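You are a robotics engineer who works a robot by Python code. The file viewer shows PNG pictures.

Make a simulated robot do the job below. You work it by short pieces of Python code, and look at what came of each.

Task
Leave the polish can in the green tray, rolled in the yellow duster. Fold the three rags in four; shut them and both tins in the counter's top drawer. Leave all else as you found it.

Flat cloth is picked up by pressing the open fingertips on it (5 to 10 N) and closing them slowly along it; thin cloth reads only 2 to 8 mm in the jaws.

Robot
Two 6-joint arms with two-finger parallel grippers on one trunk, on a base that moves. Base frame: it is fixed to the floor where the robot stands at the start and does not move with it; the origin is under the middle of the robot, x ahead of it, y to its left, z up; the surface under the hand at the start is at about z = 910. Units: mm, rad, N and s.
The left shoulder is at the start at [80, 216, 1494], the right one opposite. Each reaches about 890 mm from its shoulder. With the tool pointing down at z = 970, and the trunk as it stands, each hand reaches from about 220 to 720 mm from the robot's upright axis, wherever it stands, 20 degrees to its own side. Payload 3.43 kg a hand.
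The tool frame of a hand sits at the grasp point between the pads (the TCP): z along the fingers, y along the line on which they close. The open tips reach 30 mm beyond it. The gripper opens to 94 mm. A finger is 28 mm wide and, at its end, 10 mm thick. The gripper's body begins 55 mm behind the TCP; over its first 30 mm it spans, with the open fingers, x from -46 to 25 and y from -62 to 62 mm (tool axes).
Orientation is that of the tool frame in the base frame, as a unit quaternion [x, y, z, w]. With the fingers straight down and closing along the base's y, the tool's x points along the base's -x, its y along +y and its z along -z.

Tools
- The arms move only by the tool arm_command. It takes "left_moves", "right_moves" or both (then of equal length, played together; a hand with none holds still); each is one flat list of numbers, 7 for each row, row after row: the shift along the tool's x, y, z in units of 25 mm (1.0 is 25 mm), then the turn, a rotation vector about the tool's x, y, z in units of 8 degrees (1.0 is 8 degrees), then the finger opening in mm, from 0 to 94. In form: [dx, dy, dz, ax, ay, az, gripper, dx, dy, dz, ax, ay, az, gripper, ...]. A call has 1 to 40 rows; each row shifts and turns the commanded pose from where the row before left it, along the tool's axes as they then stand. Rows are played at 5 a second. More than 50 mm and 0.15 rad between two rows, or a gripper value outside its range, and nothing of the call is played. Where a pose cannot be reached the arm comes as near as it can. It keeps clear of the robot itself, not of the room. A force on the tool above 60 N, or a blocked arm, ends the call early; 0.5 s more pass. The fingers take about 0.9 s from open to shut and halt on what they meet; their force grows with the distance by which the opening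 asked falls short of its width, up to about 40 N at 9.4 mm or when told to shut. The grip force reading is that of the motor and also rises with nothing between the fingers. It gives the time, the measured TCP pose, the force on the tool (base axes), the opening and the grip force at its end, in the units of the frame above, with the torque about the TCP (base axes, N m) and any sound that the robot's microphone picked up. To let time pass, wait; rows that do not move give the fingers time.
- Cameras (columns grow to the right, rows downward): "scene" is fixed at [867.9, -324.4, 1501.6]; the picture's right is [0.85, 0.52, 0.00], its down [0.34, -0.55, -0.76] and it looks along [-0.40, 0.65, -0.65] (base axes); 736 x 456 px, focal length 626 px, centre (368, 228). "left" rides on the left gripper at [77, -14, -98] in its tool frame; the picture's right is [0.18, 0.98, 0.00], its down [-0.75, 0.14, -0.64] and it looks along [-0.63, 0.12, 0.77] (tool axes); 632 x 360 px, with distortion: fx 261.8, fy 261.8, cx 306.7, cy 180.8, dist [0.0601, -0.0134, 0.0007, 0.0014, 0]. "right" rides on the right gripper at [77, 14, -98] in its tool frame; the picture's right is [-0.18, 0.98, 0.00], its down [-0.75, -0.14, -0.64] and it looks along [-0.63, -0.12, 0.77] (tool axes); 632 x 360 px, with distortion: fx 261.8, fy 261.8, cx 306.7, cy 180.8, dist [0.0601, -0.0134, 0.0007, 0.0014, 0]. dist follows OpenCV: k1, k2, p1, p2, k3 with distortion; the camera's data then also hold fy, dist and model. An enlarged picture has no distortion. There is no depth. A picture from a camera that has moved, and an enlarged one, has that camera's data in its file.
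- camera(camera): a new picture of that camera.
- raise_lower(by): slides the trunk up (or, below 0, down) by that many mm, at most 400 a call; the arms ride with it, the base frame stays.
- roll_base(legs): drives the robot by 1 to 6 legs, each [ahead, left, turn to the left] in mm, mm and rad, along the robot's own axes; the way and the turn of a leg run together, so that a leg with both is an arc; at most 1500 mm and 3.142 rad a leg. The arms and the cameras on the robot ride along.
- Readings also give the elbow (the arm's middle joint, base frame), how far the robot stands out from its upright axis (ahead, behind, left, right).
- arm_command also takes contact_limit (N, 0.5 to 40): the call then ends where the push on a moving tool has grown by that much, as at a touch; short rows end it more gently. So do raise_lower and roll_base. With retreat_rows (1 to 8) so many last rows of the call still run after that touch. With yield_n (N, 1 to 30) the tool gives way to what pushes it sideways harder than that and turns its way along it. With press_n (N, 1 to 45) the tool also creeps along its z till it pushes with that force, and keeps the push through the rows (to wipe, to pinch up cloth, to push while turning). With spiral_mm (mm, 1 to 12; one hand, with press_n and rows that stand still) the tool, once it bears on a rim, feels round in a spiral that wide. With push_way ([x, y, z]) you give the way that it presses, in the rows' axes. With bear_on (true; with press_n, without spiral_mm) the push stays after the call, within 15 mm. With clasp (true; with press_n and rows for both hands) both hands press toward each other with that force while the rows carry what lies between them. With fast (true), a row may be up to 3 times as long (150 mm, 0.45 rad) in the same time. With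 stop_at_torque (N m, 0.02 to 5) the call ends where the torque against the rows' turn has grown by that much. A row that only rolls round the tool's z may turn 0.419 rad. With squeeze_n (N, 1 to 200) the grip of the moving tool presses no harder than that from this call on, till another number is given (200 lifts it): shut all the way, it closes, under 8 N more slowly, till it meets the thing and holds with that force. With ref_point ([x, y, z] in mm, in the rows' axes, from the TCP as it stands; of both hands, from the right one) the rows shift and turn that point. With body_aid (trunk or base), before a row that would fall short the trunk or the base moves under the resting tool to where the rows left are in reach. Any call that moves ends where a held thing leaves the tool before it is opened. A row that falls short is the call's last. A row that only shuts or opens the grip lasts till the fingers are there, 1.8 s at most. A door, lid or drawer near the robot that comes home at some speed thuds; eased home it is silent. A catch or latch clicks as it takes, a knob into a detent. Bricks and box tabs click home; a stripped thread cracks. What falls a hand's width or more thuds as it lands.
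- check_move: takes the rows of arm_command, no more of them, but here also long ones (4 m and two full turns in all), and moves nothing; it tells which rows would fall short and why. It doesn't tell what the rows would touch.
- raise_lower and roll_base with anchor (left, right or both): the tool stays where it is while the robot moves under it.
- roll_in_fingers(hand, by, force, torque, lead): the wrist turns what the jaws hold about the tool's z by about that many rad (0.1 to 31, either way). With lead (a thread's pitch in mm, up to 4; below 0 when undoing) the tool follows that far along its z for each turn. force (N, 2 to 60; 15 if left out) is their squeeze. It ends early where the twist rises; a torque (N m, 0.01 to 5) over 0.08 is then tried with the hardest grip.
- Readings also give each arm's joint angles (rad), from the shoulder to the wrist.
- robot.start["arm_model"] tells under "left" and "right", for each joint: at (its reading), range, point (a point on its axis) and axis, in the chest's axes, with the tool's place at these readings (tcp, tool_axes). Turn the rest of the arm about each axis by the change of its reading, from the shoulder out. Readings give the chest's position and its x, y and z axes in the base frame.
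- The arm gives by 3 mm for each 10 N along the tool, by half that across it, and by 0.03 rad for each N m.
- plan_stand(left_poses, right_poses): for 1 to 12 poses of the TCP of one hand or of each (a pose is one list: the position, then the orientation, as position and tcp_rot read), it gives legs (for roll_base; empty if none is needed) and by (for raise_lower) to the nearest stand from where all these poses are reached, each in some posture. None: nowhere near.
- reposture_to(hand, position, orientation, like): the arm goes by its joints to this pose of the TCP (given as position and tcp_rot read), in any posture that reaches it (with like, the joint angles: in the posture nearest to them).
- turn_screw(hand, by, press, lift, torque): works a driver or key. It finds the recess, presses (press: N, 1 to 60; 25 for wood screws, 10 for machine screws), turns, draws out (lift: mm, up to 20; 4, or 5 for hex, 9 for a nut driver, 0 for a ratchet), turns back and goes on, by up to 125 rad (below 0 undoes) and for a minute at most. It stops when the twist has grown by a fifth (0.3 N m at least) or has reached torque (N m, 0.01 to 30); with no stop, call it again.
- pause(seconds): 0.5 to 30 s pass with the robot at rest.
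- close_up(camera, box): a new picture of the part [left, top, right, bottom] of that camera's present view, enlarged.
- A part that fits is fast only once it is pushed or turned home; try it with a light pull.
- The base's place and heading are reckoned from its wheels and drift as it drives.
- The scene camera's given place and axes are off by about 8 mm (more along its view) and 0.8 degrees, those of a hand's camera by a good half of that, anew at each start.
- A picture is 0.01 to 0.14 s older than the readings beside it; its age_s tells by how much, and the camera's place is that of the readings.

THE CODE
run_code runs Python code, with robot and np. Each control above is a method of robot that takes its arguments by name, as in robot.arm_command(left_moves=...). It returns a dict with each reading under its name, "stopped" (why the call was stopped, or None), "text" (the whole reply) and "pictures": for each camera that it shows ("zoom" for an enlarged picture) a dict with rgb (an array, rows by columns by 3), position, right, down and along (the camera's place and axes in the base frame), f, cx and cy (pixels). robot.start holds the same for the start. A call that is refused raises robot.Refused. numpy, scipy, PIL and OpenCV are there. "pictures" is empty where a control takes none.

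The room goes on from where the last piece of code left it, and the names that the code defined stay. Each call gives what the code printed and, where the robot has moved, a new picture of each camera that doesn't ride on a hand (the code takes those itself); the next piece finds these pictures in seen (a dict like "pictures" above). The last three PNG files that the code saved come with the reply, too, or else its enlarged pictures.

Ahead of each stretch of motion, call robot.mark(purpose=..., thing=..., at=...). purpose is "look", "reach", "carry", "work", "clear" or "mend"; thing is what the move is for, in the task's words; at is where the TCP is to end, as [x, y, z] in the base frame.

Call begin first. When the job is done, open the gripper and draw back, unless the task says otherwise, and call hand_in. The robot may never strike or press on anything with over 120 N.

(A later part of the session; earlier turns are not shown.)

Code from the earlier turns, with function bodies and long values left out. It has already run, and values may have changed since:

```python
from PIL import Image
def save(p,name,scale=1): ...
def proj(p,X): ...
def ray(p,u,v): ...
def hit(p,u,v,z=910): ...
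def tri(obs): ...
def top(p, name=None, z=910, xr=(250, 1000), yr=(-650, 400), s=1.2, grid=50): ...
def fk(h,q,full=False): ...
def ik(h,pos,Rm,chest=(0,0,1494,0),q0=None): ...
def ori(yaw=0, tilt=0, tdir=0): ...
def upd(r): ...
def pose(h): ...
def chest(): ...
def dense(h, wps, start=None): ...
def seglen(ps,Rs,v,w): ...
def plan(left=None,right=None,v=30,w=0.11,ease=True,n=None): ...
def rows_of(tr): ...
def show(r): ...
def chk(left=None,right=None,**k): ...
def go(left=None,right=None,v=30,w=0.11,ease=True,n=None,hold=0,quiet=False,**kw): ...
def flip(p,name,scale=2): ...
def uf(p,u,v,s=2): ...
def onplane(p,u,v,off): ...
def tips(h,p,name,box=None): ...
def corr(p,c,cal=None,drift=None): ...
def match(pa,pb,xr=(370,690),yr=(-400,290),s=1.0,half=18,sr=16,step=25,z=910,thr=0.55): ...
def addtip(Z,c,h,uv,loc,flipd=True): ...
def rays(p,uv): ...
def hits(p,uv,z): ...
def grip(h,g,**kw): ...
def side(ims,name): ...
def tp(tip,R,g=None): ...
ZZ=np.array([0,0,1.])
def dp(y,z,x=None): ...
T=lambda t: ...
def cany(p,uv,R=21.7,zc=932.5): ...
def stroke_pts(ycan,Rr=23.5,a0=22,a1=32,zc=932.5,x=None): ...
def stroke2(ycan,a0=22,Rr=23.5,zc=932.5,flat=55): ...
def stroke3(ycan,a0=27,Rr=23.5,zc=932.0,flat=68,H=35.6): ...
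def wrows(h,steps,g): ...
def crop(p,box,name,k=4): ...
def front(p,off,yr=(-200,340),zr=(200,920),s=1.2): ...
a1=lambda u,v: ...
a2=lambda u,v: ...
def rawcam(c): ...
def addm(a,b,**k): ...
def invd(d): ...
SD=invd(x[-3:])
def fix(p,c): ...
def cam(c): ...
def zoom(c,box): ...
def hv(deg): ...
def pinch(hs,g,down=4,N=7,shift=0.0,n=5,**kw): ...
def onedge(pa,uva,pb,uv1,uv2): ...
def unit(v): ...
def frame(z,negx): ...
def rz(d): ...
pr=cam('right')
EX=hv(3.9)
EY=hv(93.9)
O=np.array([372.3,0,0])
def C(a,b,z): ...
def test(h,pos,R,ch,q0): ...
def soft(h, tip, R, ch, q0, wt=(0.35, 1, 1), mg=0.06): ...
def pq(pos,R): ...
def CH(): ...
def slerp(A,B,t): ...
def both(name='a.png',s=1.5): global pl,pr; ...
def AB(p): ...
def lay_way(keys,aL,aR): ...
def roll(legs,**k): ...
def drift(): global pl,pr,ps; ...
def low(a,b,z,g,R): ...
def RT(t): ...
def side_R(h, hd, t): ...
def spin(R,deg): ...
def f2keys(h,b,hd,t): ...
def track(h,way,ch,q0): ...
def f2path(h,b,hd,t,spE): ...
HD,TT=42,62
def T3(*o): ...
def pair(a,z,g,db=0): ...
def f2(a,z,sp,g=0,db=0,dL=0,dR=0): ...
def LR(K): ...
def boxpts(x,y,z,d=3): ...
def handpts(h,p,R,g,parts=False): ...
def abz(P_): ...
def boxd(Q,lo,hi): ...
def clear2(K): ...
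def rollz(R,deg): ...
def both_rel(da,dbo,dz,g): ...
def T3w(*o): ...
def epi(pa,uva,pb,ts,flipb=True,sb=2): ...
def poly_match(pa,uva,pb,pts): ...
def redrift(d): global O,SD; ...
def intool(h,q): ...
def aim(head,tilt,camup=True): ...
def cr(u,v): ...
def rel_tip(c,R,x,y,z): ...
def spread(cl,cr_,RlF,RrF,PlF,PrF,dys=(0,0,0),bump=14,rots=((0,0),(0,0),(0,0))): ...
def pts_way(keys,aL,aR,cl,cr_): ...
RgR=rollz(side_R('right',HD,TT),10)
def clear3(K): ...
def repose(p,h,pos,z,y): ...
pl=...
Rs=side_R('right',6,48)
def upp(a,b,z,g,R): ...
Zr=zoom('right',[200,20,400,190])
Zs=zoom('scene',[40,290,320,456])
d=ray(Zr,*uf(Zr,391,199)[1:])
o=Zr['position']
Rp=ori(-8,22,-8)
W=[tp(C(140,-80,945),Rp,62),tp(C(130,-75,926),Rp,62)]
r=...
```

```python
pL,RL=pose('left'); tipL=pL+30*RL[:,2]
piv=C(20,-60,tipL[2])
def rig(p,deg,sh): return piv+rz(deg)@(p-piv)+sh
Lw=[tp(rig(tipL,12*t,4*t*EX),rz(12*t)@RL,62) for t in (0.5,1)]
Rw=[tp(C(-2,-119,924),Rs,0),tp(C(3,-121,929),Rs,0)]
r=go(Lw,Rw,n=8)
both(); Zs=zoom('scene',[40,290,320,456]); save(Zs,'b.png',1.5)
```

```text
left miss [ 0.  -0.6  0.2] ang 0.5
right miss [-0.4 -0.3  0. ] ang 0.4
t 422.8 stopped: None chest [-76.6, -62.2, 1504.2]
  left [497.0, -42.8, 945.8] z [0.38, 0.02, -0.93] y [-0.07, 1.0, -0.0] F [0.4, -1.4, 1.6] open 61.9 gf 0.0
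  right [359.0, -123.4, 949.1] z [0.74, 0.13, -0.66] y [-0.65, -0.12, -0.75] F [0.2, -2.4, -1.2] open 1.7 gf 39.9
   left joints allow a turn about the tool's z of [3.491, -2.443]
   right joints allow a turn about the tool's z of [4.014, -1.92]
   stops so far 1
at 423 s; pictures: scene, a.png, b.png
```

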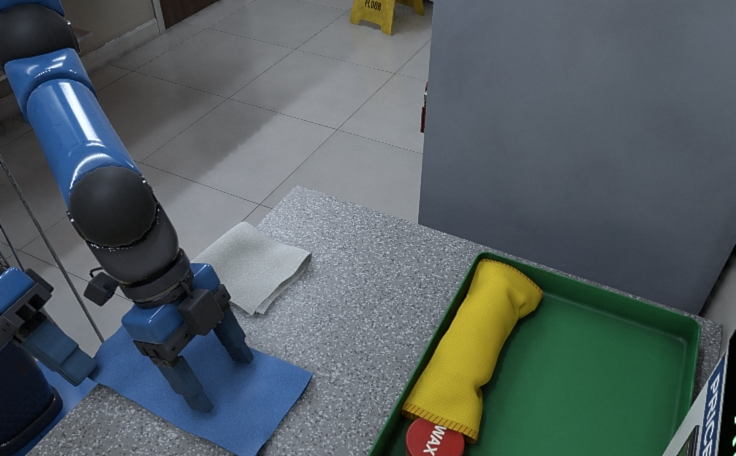

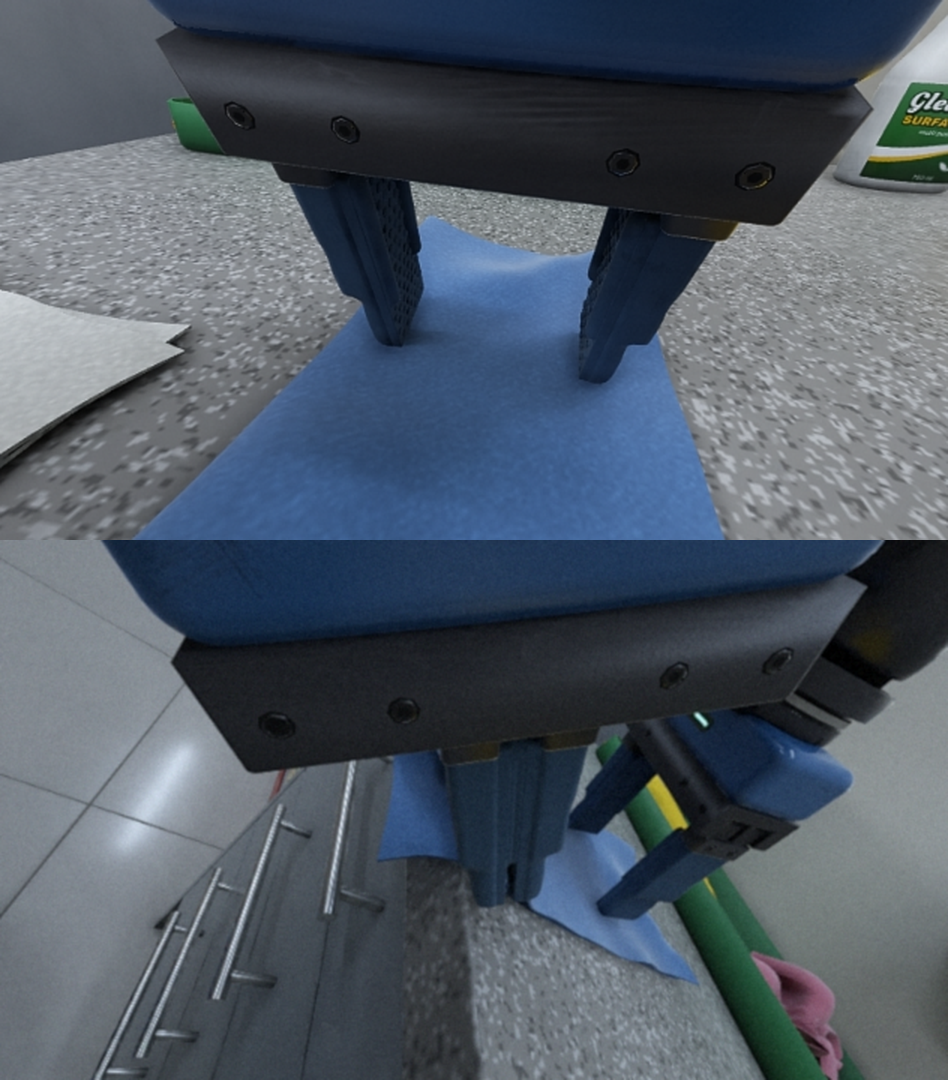

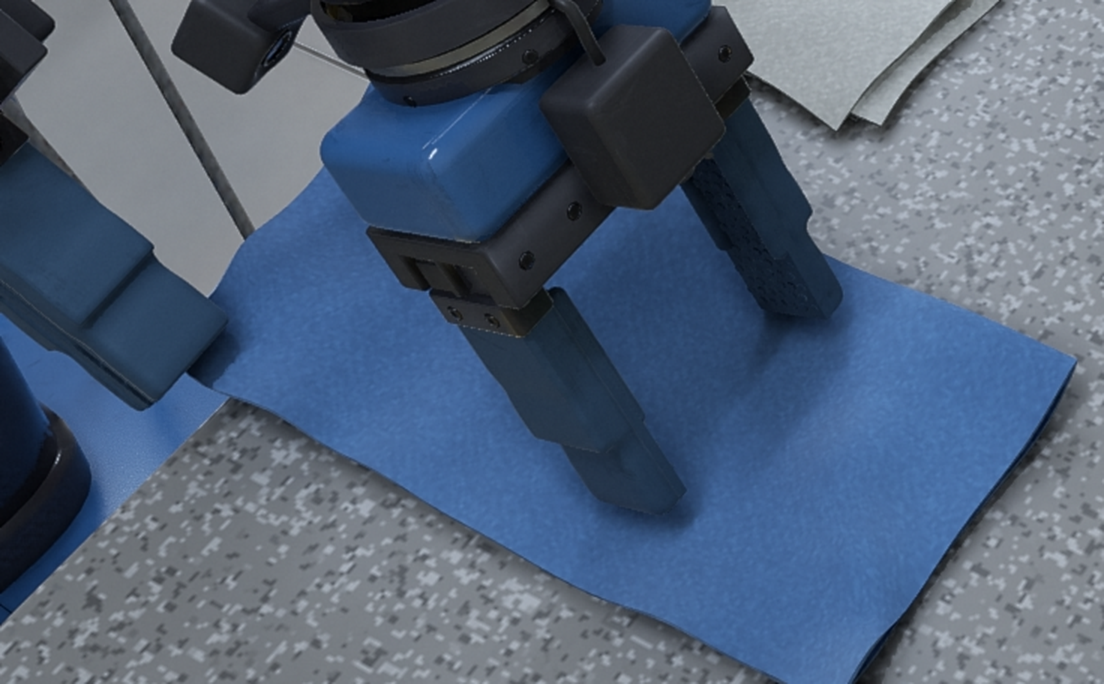

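```python
pR,RR=pose('right'); pL,RL=pose('left'); nS=-RR[:,1]
rel=[(pR-4*EX-3*ZZ+2*EY,RR,0),(pR-4*EX-3*ZZ+2*EY+8*nS,RR,20),(pR-34*EX+8*nS,RR,24)]
RgL=rollz(side_R('left',36,TT),-6)
Lw=[(pL+35*ZZ,RL,62),tp(C(60,-10,1010),ori(-40,32,-22),58),tp(C(-20,20,995),ori(-85,48,-32),56),tp(C(-64,10,935),RgL,56)]
Rw=[tp(C(-42,-124,936),slerp(Rs,RgR,0.25),34),tp(C(-52,-128,938),slerp(Rs,RgR,0.5),44),tp(C(-58,-130,937),slerp(Rs,RgR,0.75),52),tp(C(-62,-130,935),RgR,56)]
r=chk([(pL+0.1*ZZ,RL,62)]+Lw,rel[-1:]+Rw); clear3(list(zip(Lw,Rw)))
if 'every row' in r['text']:
    robot.mark(purpose='reach',thing='blue rag, overhanging end',at=[float(x) for x in Lw[-1][0]])
    r=go(right=rel,n=8,quiet=True)
    r=go(Lw,Rw,v=24)
    Zl=zoom('left',[240,10,420,160]); flip(Zl,'a.png'); Zr=zoom('right',[190,10,370,180]); flip(Zr,'b.png'); Zs=zoom('scene',[60,270,360,456]); save(Zs,'c.png',1.6)
```

```text
24 rows: every row is in reach
hands 60 slab 37.6 obs [58]
hands 106 slab 56.2 obs [73]
hands 113 slab 60.3 obs [39]
hands 103 slab 62.4 obs [38]
left miss [-0.1 -0.6 -0.7] ang 0.5
right miss [-0.4  0.4  0.2] ang 0.5
t 430.0 stopped: None chest [-76.7, -62.0, 1504.2]
  left [283.0, 20.4, 948.4] z [0.75, -0.46, -0.47] y [0.45, -0.16, 0.88] F [2.6, 1.3, 2.6] open 55.9 gf 0.0
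  right [298.2, -151.3, 949.3] z [0.61, 0.63, -0.48] y [-0.45, -0.22, -0.87] F [3.0, -1.5, 0.2] open 56.4 gf 0.0
   left joints allow a turn about the tool's z of [0.524, -5.411]
   right joints allow a turn about the tool's z of [5.76, -0.175]
   stops so far 1
at 430 s; pictures: scene, a.png, b.png, c.png
```

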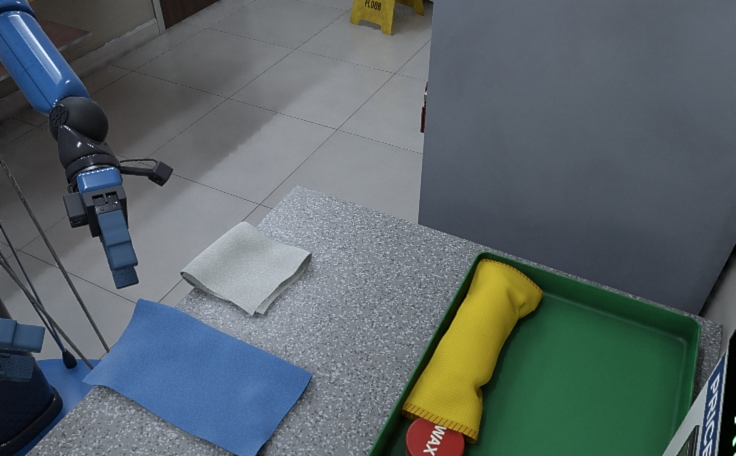

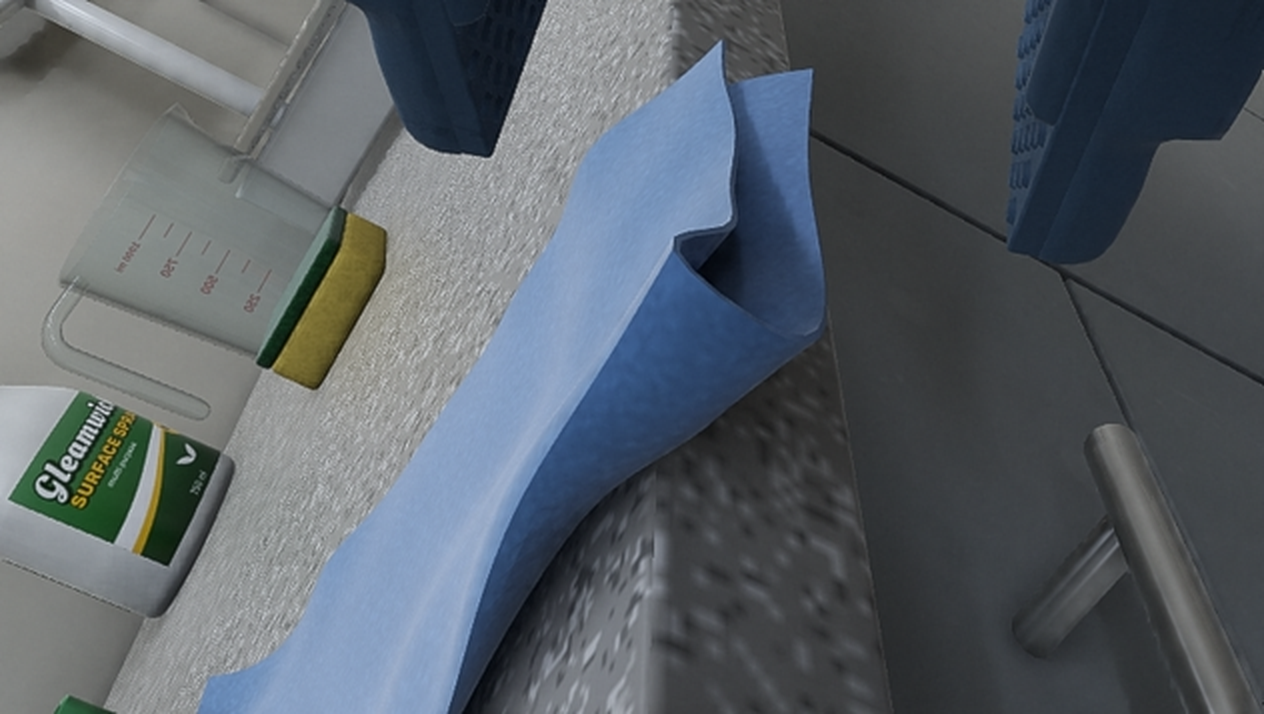

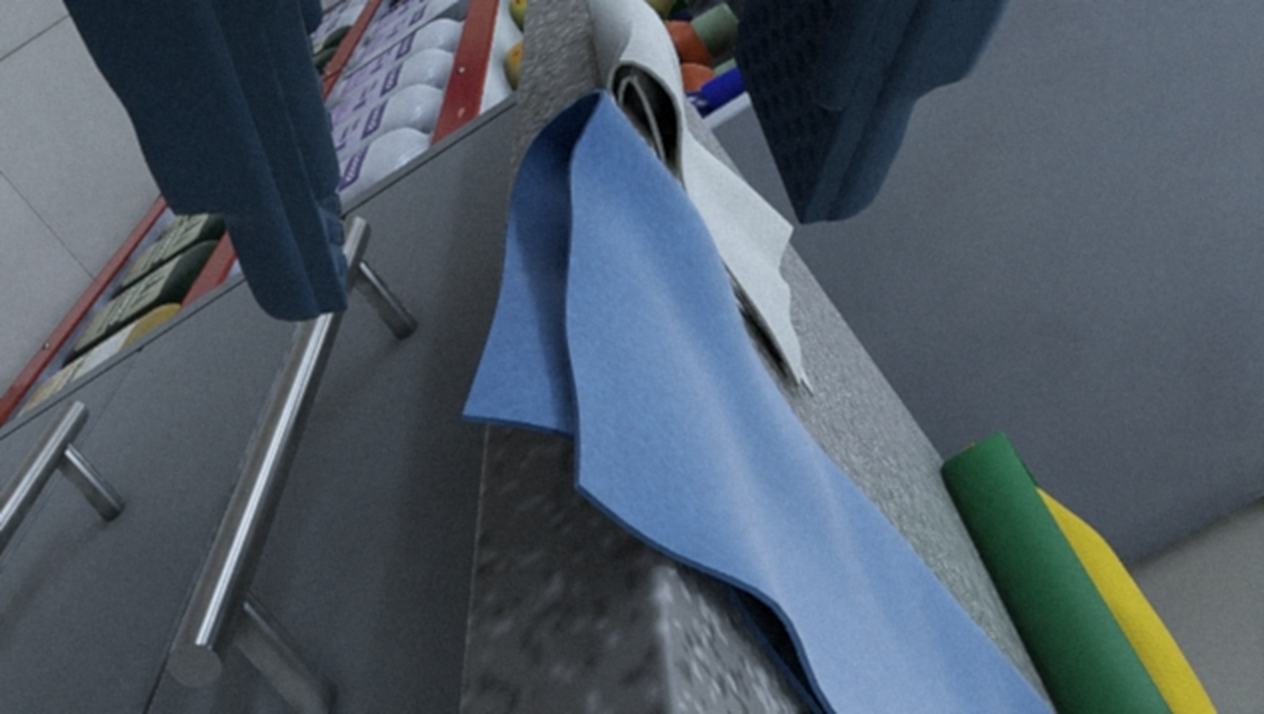

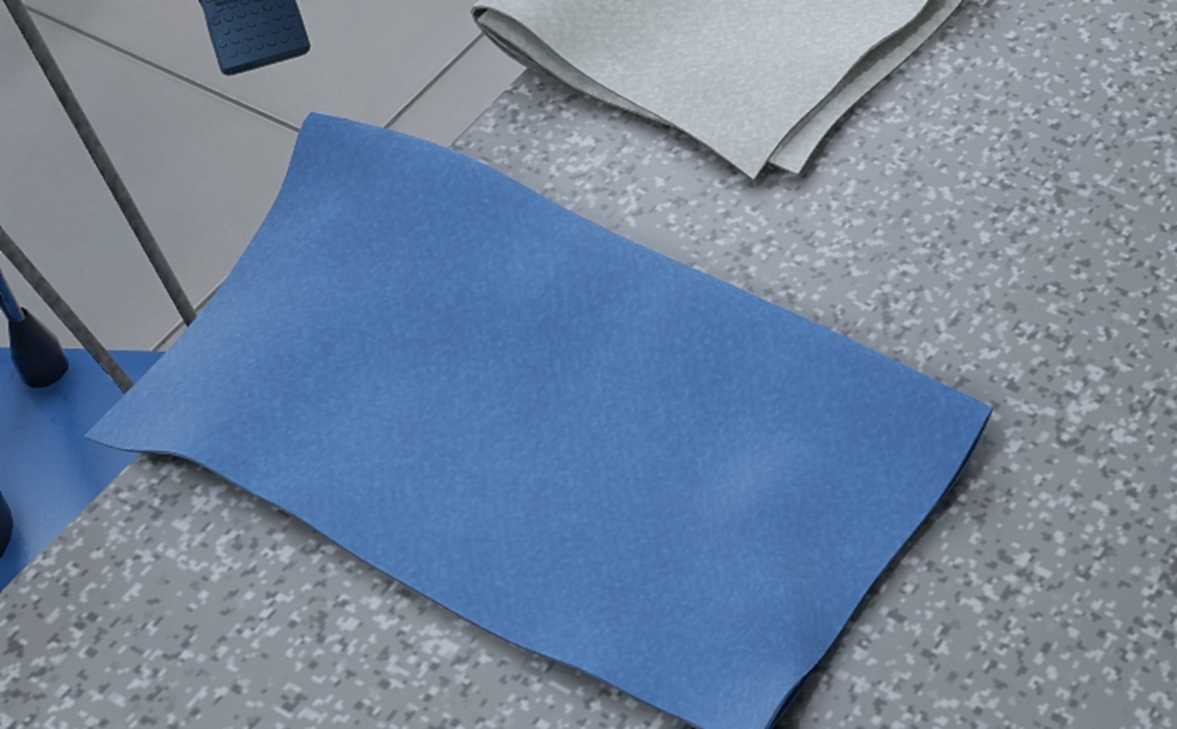

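```python
s=1.6
print('top R',T3(uf(Zl,721,41),uf(Zr,577,487),(Zs,86/s,437/s)))
print('bot R',T3(uf(Zl,812,69),uf(Zr,465,415)))
print('loop top',T3(uf(Zl,676,238),uf(Zr,603,90),(Zs,310/s,112/s)))
bh=[uf(Zr,*uv)[1:] for uv in [(465,415),(487,345),(503,270),(509,210),(520,165),(545,125),(580,100),(603,90)]]
for uv in [(808,120),(812,200),(824,270),(824,325),(790,338),(740,305)]: print('bot hem',uv,[AB(q).tolist() for q in poly_match(Zl,uf(Zl,*uv)[1:],Zr,bh)])
th=[uf(Zr,*uv)[1:] for uv in [(577,487),(576,400),(566,320),(571,230),(571,160),(585,120),(603,90)]]
for uv in [(730,110),(732,170),(733,225)]: print('top hem',uv,[AB(q).tolist() for q in poly_match(Zl,uf(Zl,*uv)[1:],Zr,th)])
print('face',[AB(hit(*uf(Zr,*uv),870)).tolist() for uv in [(483,450),(463,700)]],[AB(hit(*uf(Zl,*uv),870)).tolist() for uv in [(838,350),(888,700)]])
for uv in [(991,406),(690,268),(690,725),(780,722)]: print(AB(hit(Zs,uv[0]/s,uv[1]/s,915)))
```

```text
top R ([-15.8, -121.4, 906.9], [1.1, 1.4, 1.5])
bot R ([-26.2, -104.8, 890.9], [0.5, 0.5])
loop top ([-31.7, -7.4, 927.2], [0.5, 1.2, 0.9])
bot hem (808, 120) [[-29.6, -70.8, 898.1]]
bot hem (812, 200) [[-34.1, -32.9, 904.0], [-34.4, -32.3, 904.3]]
bot hem (824, 270) [[-29.4, -23.3, 899.7]]
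bot hem (824, 325) [[-28.3, -11.1, 900.4]]
bot hem (790, 338) [[-30.0, -1.5, 908.1], [-29.9, -1.7, 908.0]]
bot hem (740, 305) [[-30.4, -2.3, 916.4]]
top hem (730, 110) [[-35.1, -45.9, 919.6]]
top hem (732, 170) [[-31.2, -34.7, 917.1]]
top hem (733, 225) [[-28.1, -25.0, 915.3]]
face [[2.9, -65.3, 870.0], [4.2, -125.8, 870.0]] [[4.4, -59.6, 870.0], [5.3, 12.3, 870.0]]
[212.    5.4 915. ]
[104.5   6.  915. ]
[ 194.9 -115.5  915. ]
[ 215.1 -104.   915. ]
at 430 s; pictures: none, as the robot has not moved
```

```python
O=O+3.3*EX; SD=SD+np.array([2.0,0.3,0])
bR,bL=-76,-19
def pair2(a,zl,gl,zr,gr,db=0): return low(a,bL+db,zl,gl,RgL),low(a-0.5,bR-db,zr,gr,RgR)
K1=[pair2(-70,888,66,880,64,14),pair2(-52,877,66,869,64,8),pair2(-32,877,66,869,64,2),pair2(-12,879,64,871,62)]
K2=[pair2(-12,886,48,882,45),pair2(-12,893,31,891,30),pair2(-12,902,16,902,16),pair2(-12,914,0,914,0)]
K4=[f2(-26,960,15),f2(-88,1003,28),f2(-25,1012,45),f2(17,1003,56),f2(50,973,66),f2(70,932,76)]
OBS=[((-27,45,905),(112,182,938))]
clear3(K1+K2+K4); r=chk(*LR(K1+K2+K4),v=20)
```

```text
hands 36 slab 40.3 obs [48]
hands 24 slab 19.4 obs [40]
hands 12 slab 12.9 obs [22]
hands 9 slab 4.0 obs [5]
hands 14 slab 3.9 obs [8]
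hands 19 slab 3.9 obs [11]
hands 25 slab 3.9 obs [15]
hands 30 slab 4.5 obs [21]
hands 31 slab 46.0 obs [45]
hands 31 slab 118.3 obs [97]
hands 31 slab 96.4 obs [82]
hands 31 slab 83.8 obs [76]
hands 31 slab 53.8 obs [58]
hands 31 slab 11.0 obs [30]
26 rows: every row is in reach
at 430 s; pictures: scene
```

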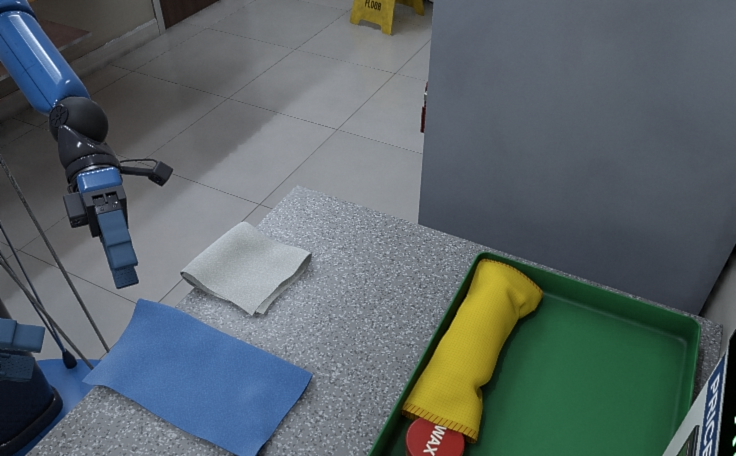

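```python
robot.mark(purpose='reach',thing='blue rag, overhanging end',at=[float(x) for x in K1[-1][1][0]])
r=go(*LR(K1),v=11)
Zl=zoom('left',[210,30,400,200]); flip(Zl,'a.png'); Zr=zoom('right',[210,30,400,200]); flip(Zr,'b.png')
```

```text
left miss [-0.   0.8  0.6] ang 0.2
right miss [0.2 0.1 0.1] ang 0.1
t 433.1 stopped: None chest [-76.8, -62.1, 1504.2]
  left [354.9, -8.6, 922.2] z [0.75, -0.47, -0.47] y [0.45, -0.16, 0.88] F [-0.1, -0.2, 1.2] open 66.0 gf 0.0
  right [361.9, -87.4, 912.6] z [0.61, 0.64, -0.47] y [-0.45, -0.21, -0.87] F [2.1, -2.0, -1.7] open 62.4 gf 0.1
   left joints allow a turn about the tool's z of [0.524, -5.411]
   right joints allow a turn about the tool's z of [5.76, -0.175]
   stops so far 1
at 433 s; pictures: scene, a.png, b.png
```

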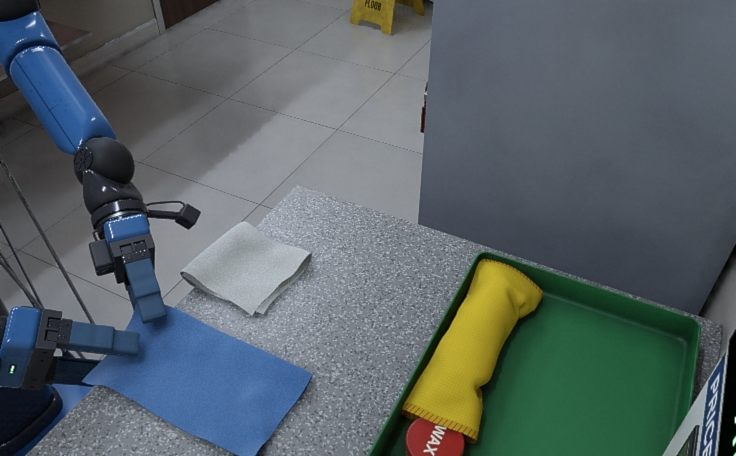

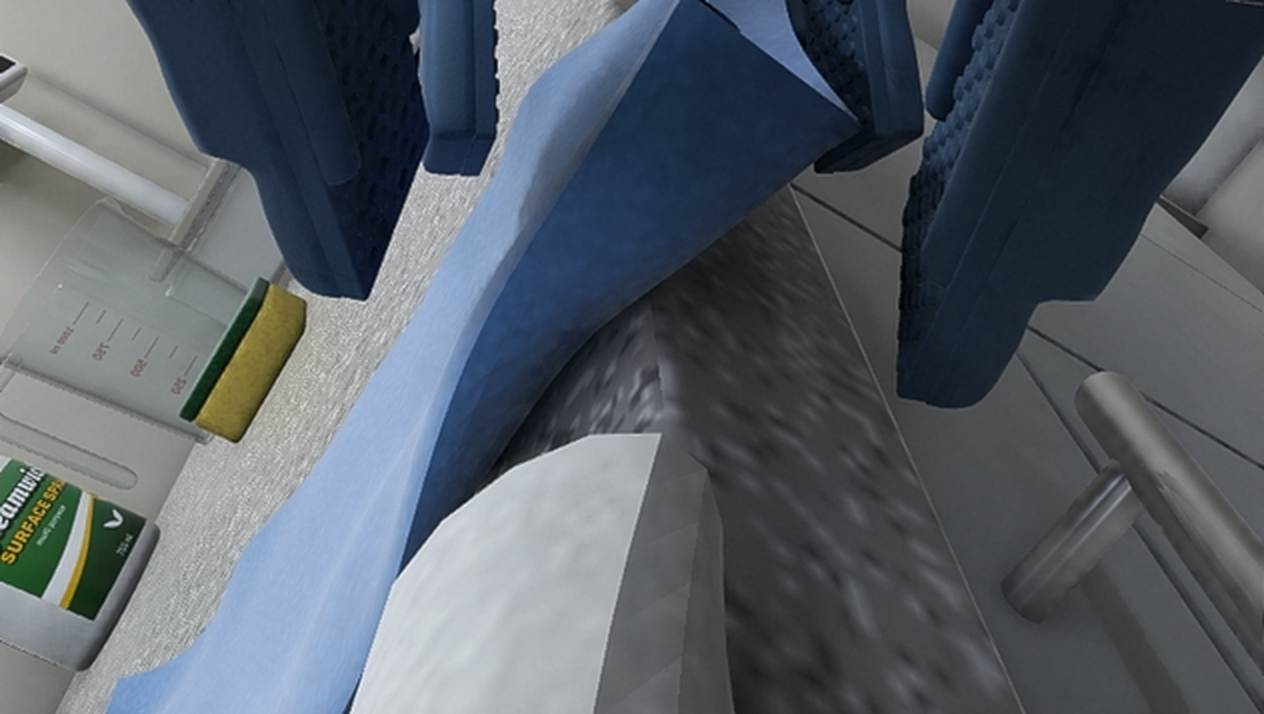

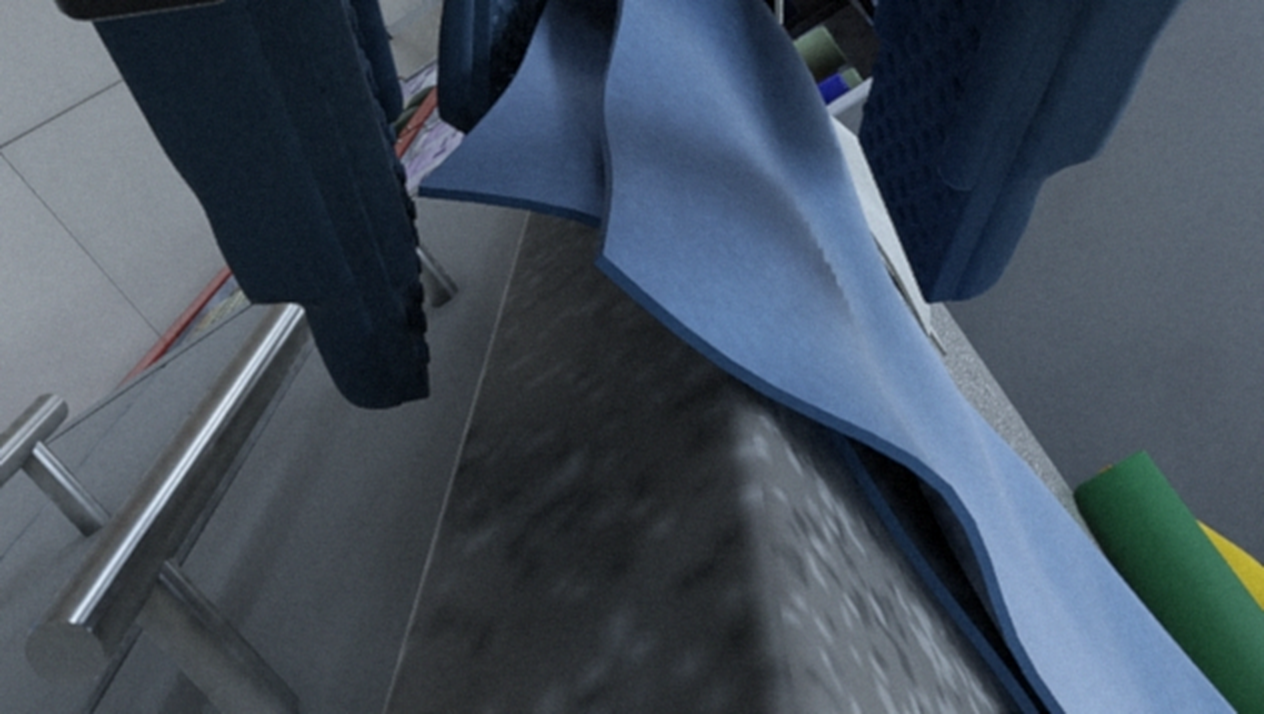

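```python
r=go(*LR(K2),n=8,ease=False,hold=3)
Zl=zoom('left',[210,30,400,200]); flip(Zl,'a.png'); Zr=zoom('right',[210,30,400,200]); im=Image.fromarray((255*(Zr['rgb'][::-1,::-1]/255.)**0.65).astype(np.uint8)).resize((1264,714),Image.LANCZOS); im.save('b.png'); Zs=zoom('scene',[30,270,330,456]); save(Zs,'c.png',1.6)
```

```text
left miss [ 0.5 -1.2 -0.3] ang 0.1
right miss [0.4 0.3 0.3] ang 0.2
t 435.4 stopped: None chest [-76.6, -62.1, 1504.2]
  left [341.0, -5.5, 928.2] z [0.75, -0.47, -0.47] y [0.45, -0.16, 0.88] F [1.9, -1.7, 0.2] open 6.3 gf 15.6
  right [348.3, -93.8, 928.8] z [0.61, 0.64, -0.47] y [-0.45, -0.21, -0.87] F [2.5, -0.1, -0.7] open 6.8 gf 36.5
   left_mean force [1.89, -1.59, 0.2]
   right_mean force [2.54, -0.23, -0.66]
   left joints allow a turn about the tool's z of [0.698, -5.411]
   right joints allow a turn about the tool's z of [5.585, -0.175]
   stops so far 1
at 435 s; pictures: scene, a.png, b.png, c.png
```

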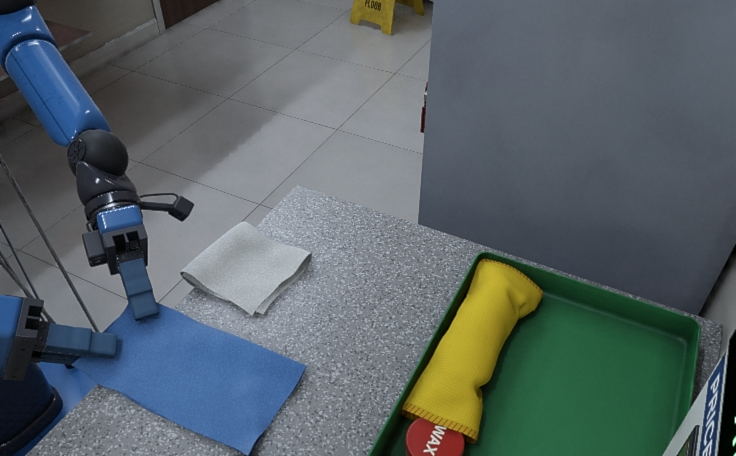

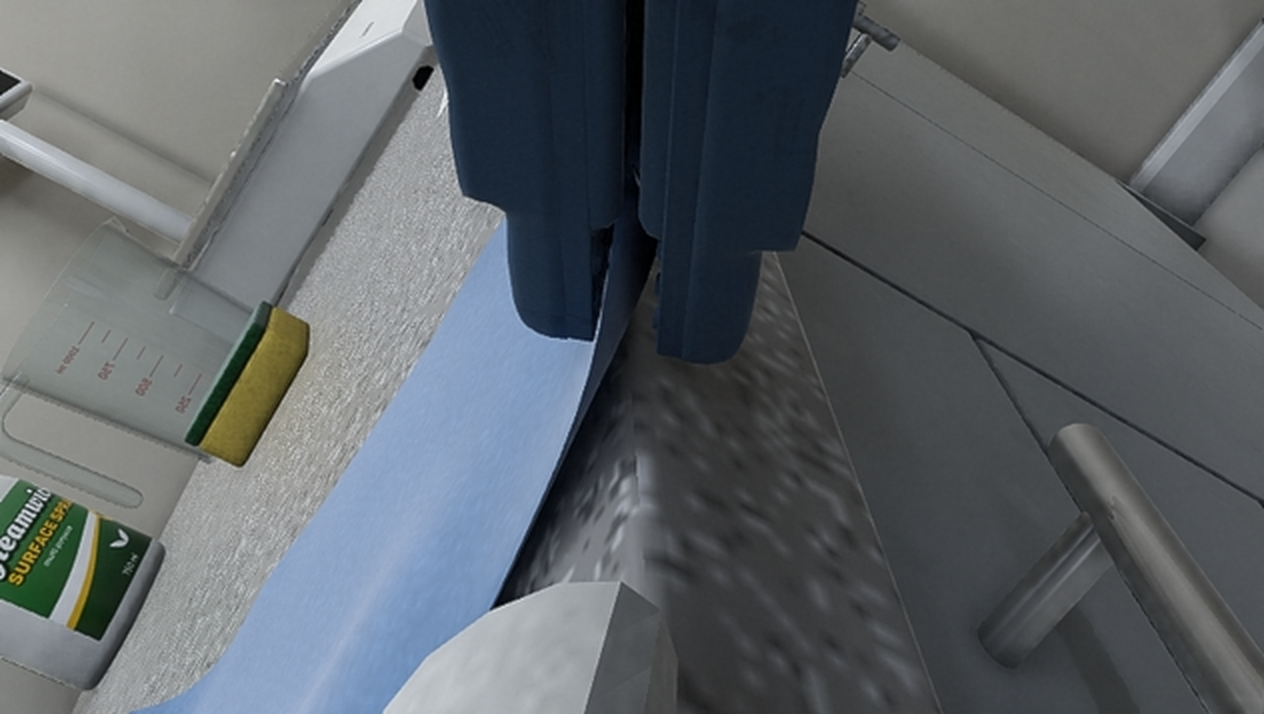

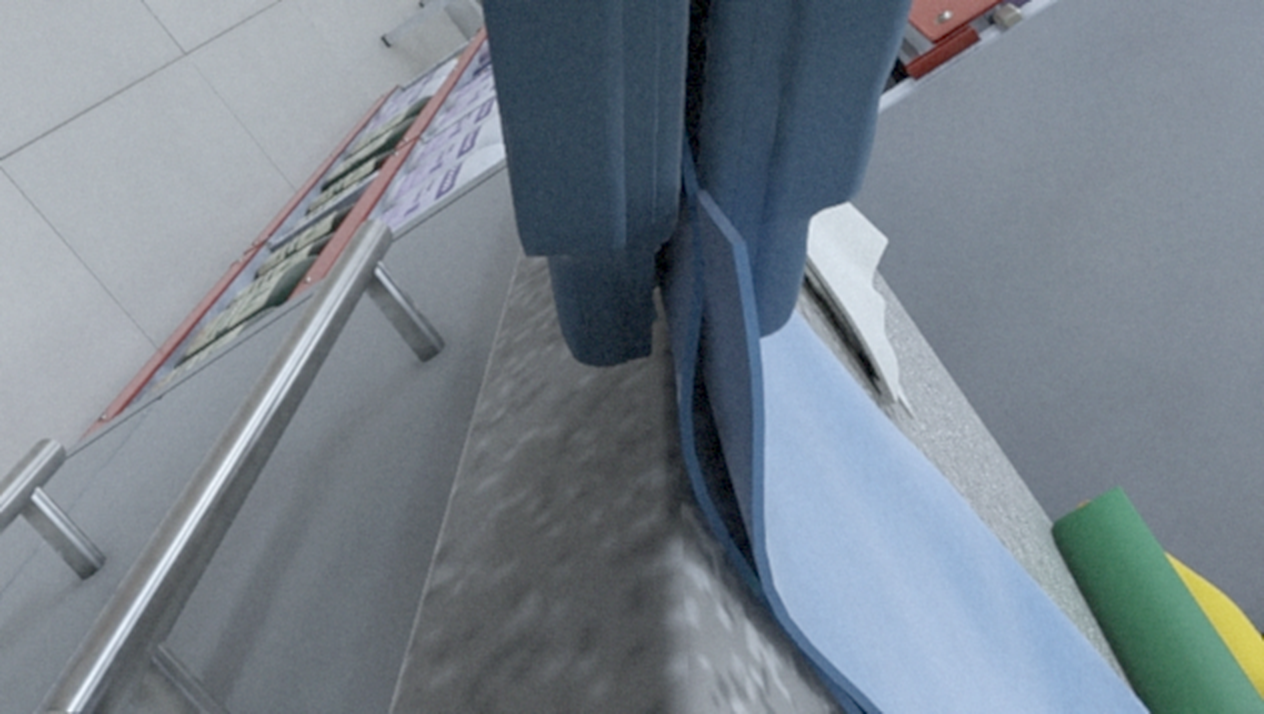

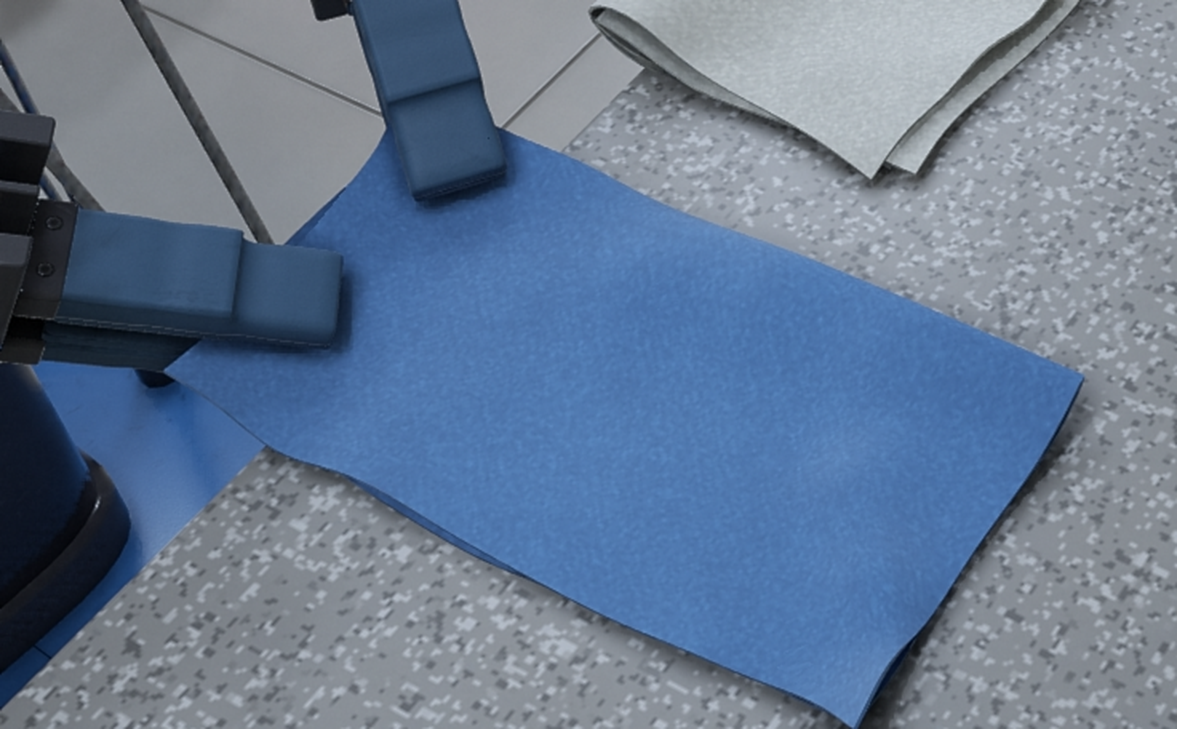

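```python
K=[f2(-28,958,15),f2(-78,1000,28)]
robot.mark(purpose='work',thing='blue rag, second fold',at=[float(x) for x in K[-1][1][0]])
r=go(*LR(K),v=14,w=0.08)
both(); Zs=zoom('scene',[0,220,300,456]); save(Zs,'b.png',1.5)
```

```text
left miss [-0.9  0.4  0.7] ang 0.3
right miss [-0.9  0.   0. ] ang 0.2
t 437.8 stopped: None chest [-76.9, -62.1, 1504.2]
  left [282.6, -7.7, 1023.2] z [0.44, -0.49, -0.75] y [0.81, -0.14, 0.57] F [2.6, -0.1, 0.0] open 6.3 gf 15.5
  right [290.3, -98.0, 1021.7] z [0.32, 0.61, -0.72] y [-0.8, -0.23, -0.55] F [0.8, -1.0, -2.2] open 6.8 gf 36.4
   left joints allow a turn about the tool's z of [1.396, -4.538]
   right joints allow a turn about the tool's z of [4.712, -1.047]
   stops so far 1
at 438 s; pictures: scene, a.png, b.png
```

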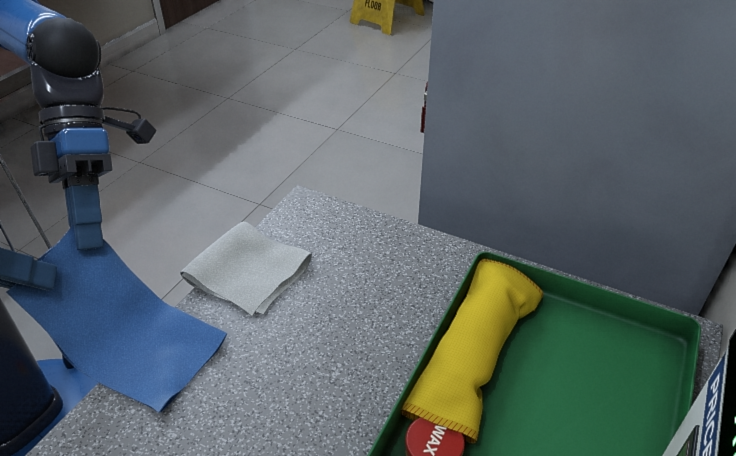

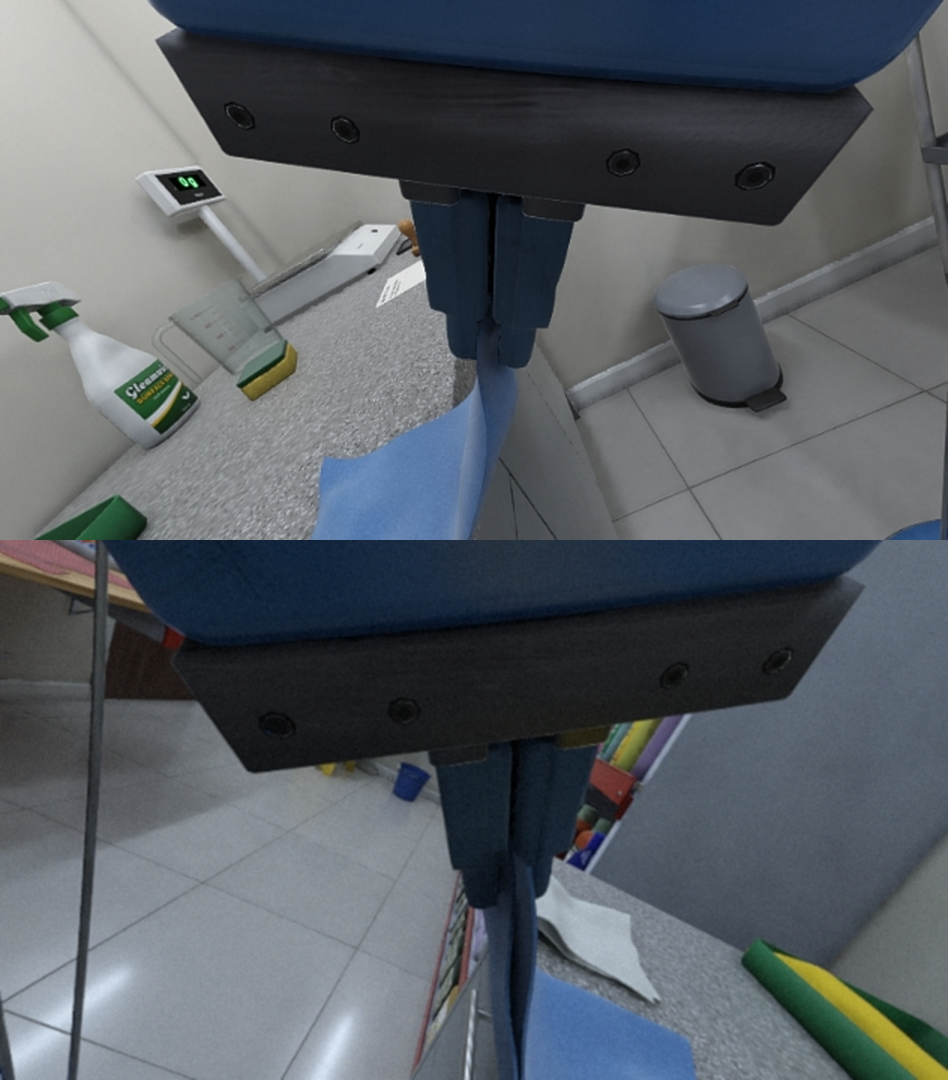

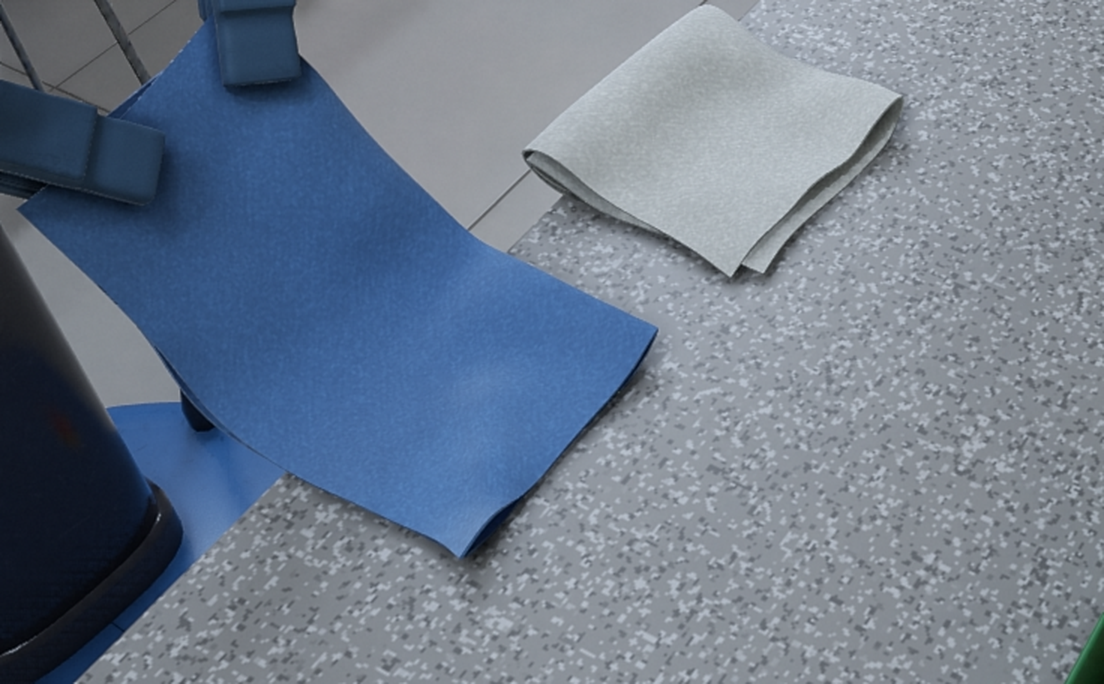

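```python
for uv,z in [((462,558),920),((658,328),920),((570,445),914),((288,473),912),((510,252),914)]: print(AB(hit(Zs,uv[0]/1.5,uv[1]/1.5,z)))
```

```text
[  94.7 -115.7  920. ]
[ 92.3   4.6 920. ]
[ 93.9 -55.  914. ]
[   4.4 -115.1  912. ]
[  5.9  12.3 914. ]
at 438 s; pictures: none, as the robot has not moved
```

```python
K5=[f2(-55,1003,36),f2(-25,1002,45),f2(12,994,56),f2(42,967,66),f2(54,948,72,db=-1),f2(61,933,76,db=-1)]
r=chk(*LR(K5),v=15)
if 'every row' in r['text']:
    robot.mark(purpose='work',thing='blue rag, second fold',at=[float(x) for x in K5[-1][1][0]])
    r=go(*LR(K5),v=13,w=0.07)
    both()
```

```text
15 rows: every row is in reach
left miss [ 0.5  0.2 -0.4] ang 0.4
right miss [ 0.  -0.1 -0.3] ang 0.2
t 441.8 stopped: None chest [-76.4, -62.1, 1504.2]
  left [443.5, 2.0, 956.8] z [-0.24, -0.54, -0.81] y [0.97, -0.12, -0.21] F [-0.3, 0.3, 0.5] open 6.3 gf 15.1
  right [449.6, -88.3, 955.2] z [-0.34, 0.57, -0.75] y [-0.94, -0.25, 0.23] F [0.9, -1.3, -1.1] open 6.8 gf 36.7
   left joints allow a turn about the tool's z of [1.396, -4.538]
   right joints allow a turn about the tool's z of [4.538, -1.222]
   stops so far 1
at 442 s; pictures: scene, a.png
```

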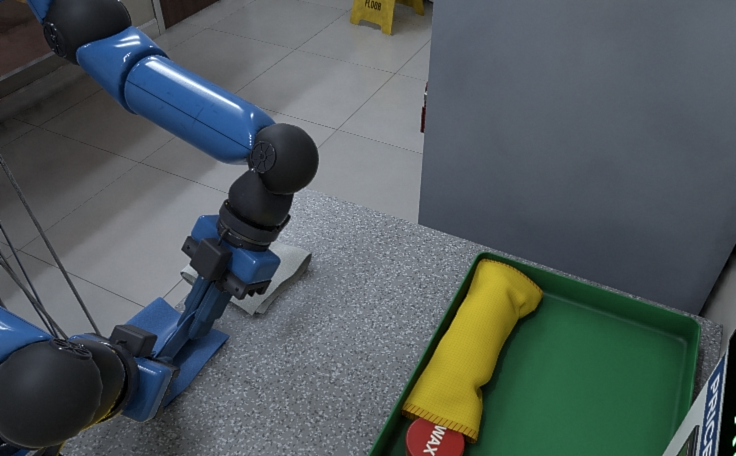

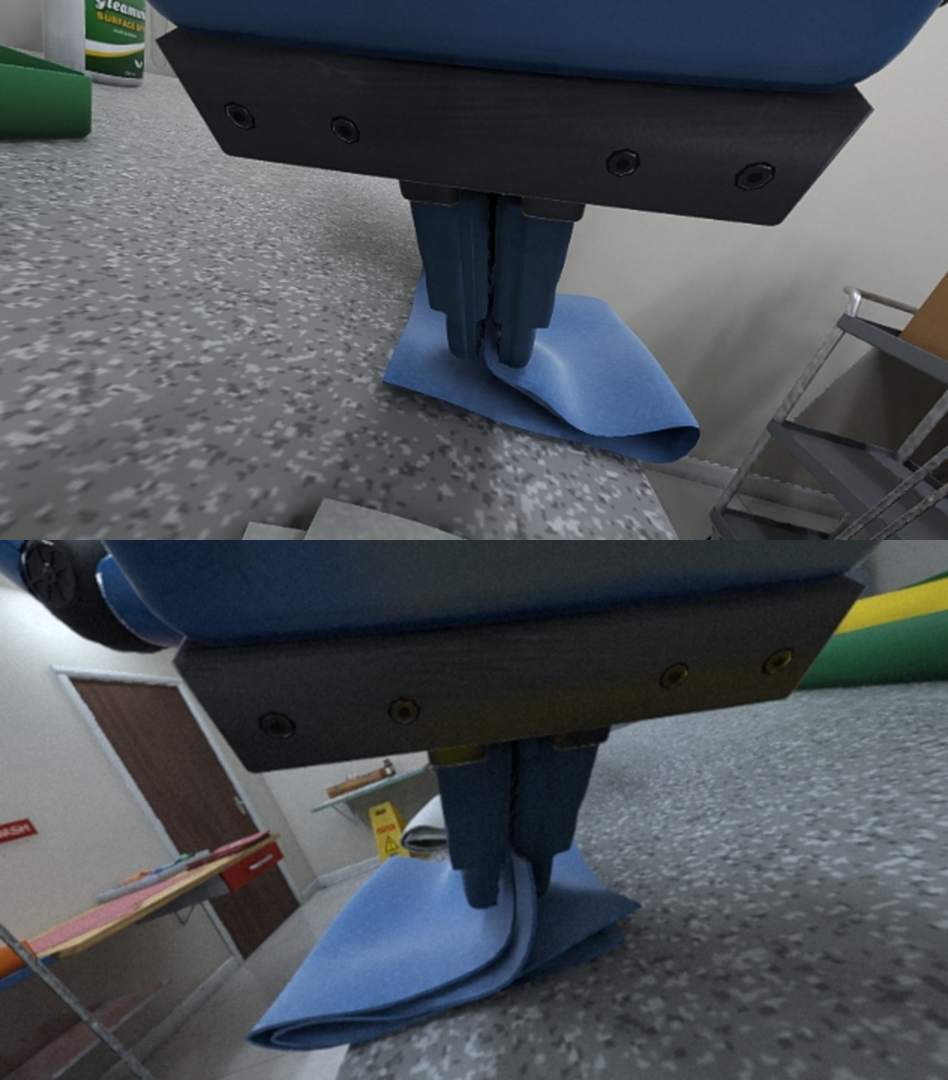

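```python
pL,RL=pose('left'); pR,RR=pose('right')
K=[both_rel(3,0,2,36),both_rel(22,3,7,42),both_rel(36,20,34,42)]
K2_=[(tp(C(125,50,1020),ori(-50,25,-30),40),tp(C(170,-150,1030),ori(45,28,25),36))]
r=chk(*LR(K+K2_))
robot.mark(purpose='clear',thing='blue rag',at=[float(x) for x in K2_[-1][1][0]])
r=go(*LR(K[:1]),n=3,ease=False,quiet=True)
r=go(*LR(K[1:]+K2_),v=16)
both(); Zs=zoom('scene',[40,250,300,456]); save(Zs,'b.png',1.5)
```

```text
15 rows: every row is in reach
left miss [-0.2  0.2  0.5] ang 0.4
right miss [-1.1 -0.5 -0.8] ang 0.3
t 447.2 stopped: None chest [-76.4, -62.1, 1504.2]
  left [483.5, 66.4, 1047.7] z [0.37, -0.21, -0.9] y [0.74, 0.66, 0.15] F [0.4, 0.1, -1.0] open 41.3 gf 0.1
  right [539.3, -143.0, 1055.7] z [0.42, 0.2, -0.88] y [-0.67, 0.73, -0.16] F [1.4, -0.1, -2.4] open 36.0 gf 0.0
   left joints allow a turn about the tool's z of [2.269, -3.665]
   right joints allow a turn about the tool's z of [3.491, -2.443]
   stops so far 1
at 447 s; pictures: scene, a.png, b.png
```

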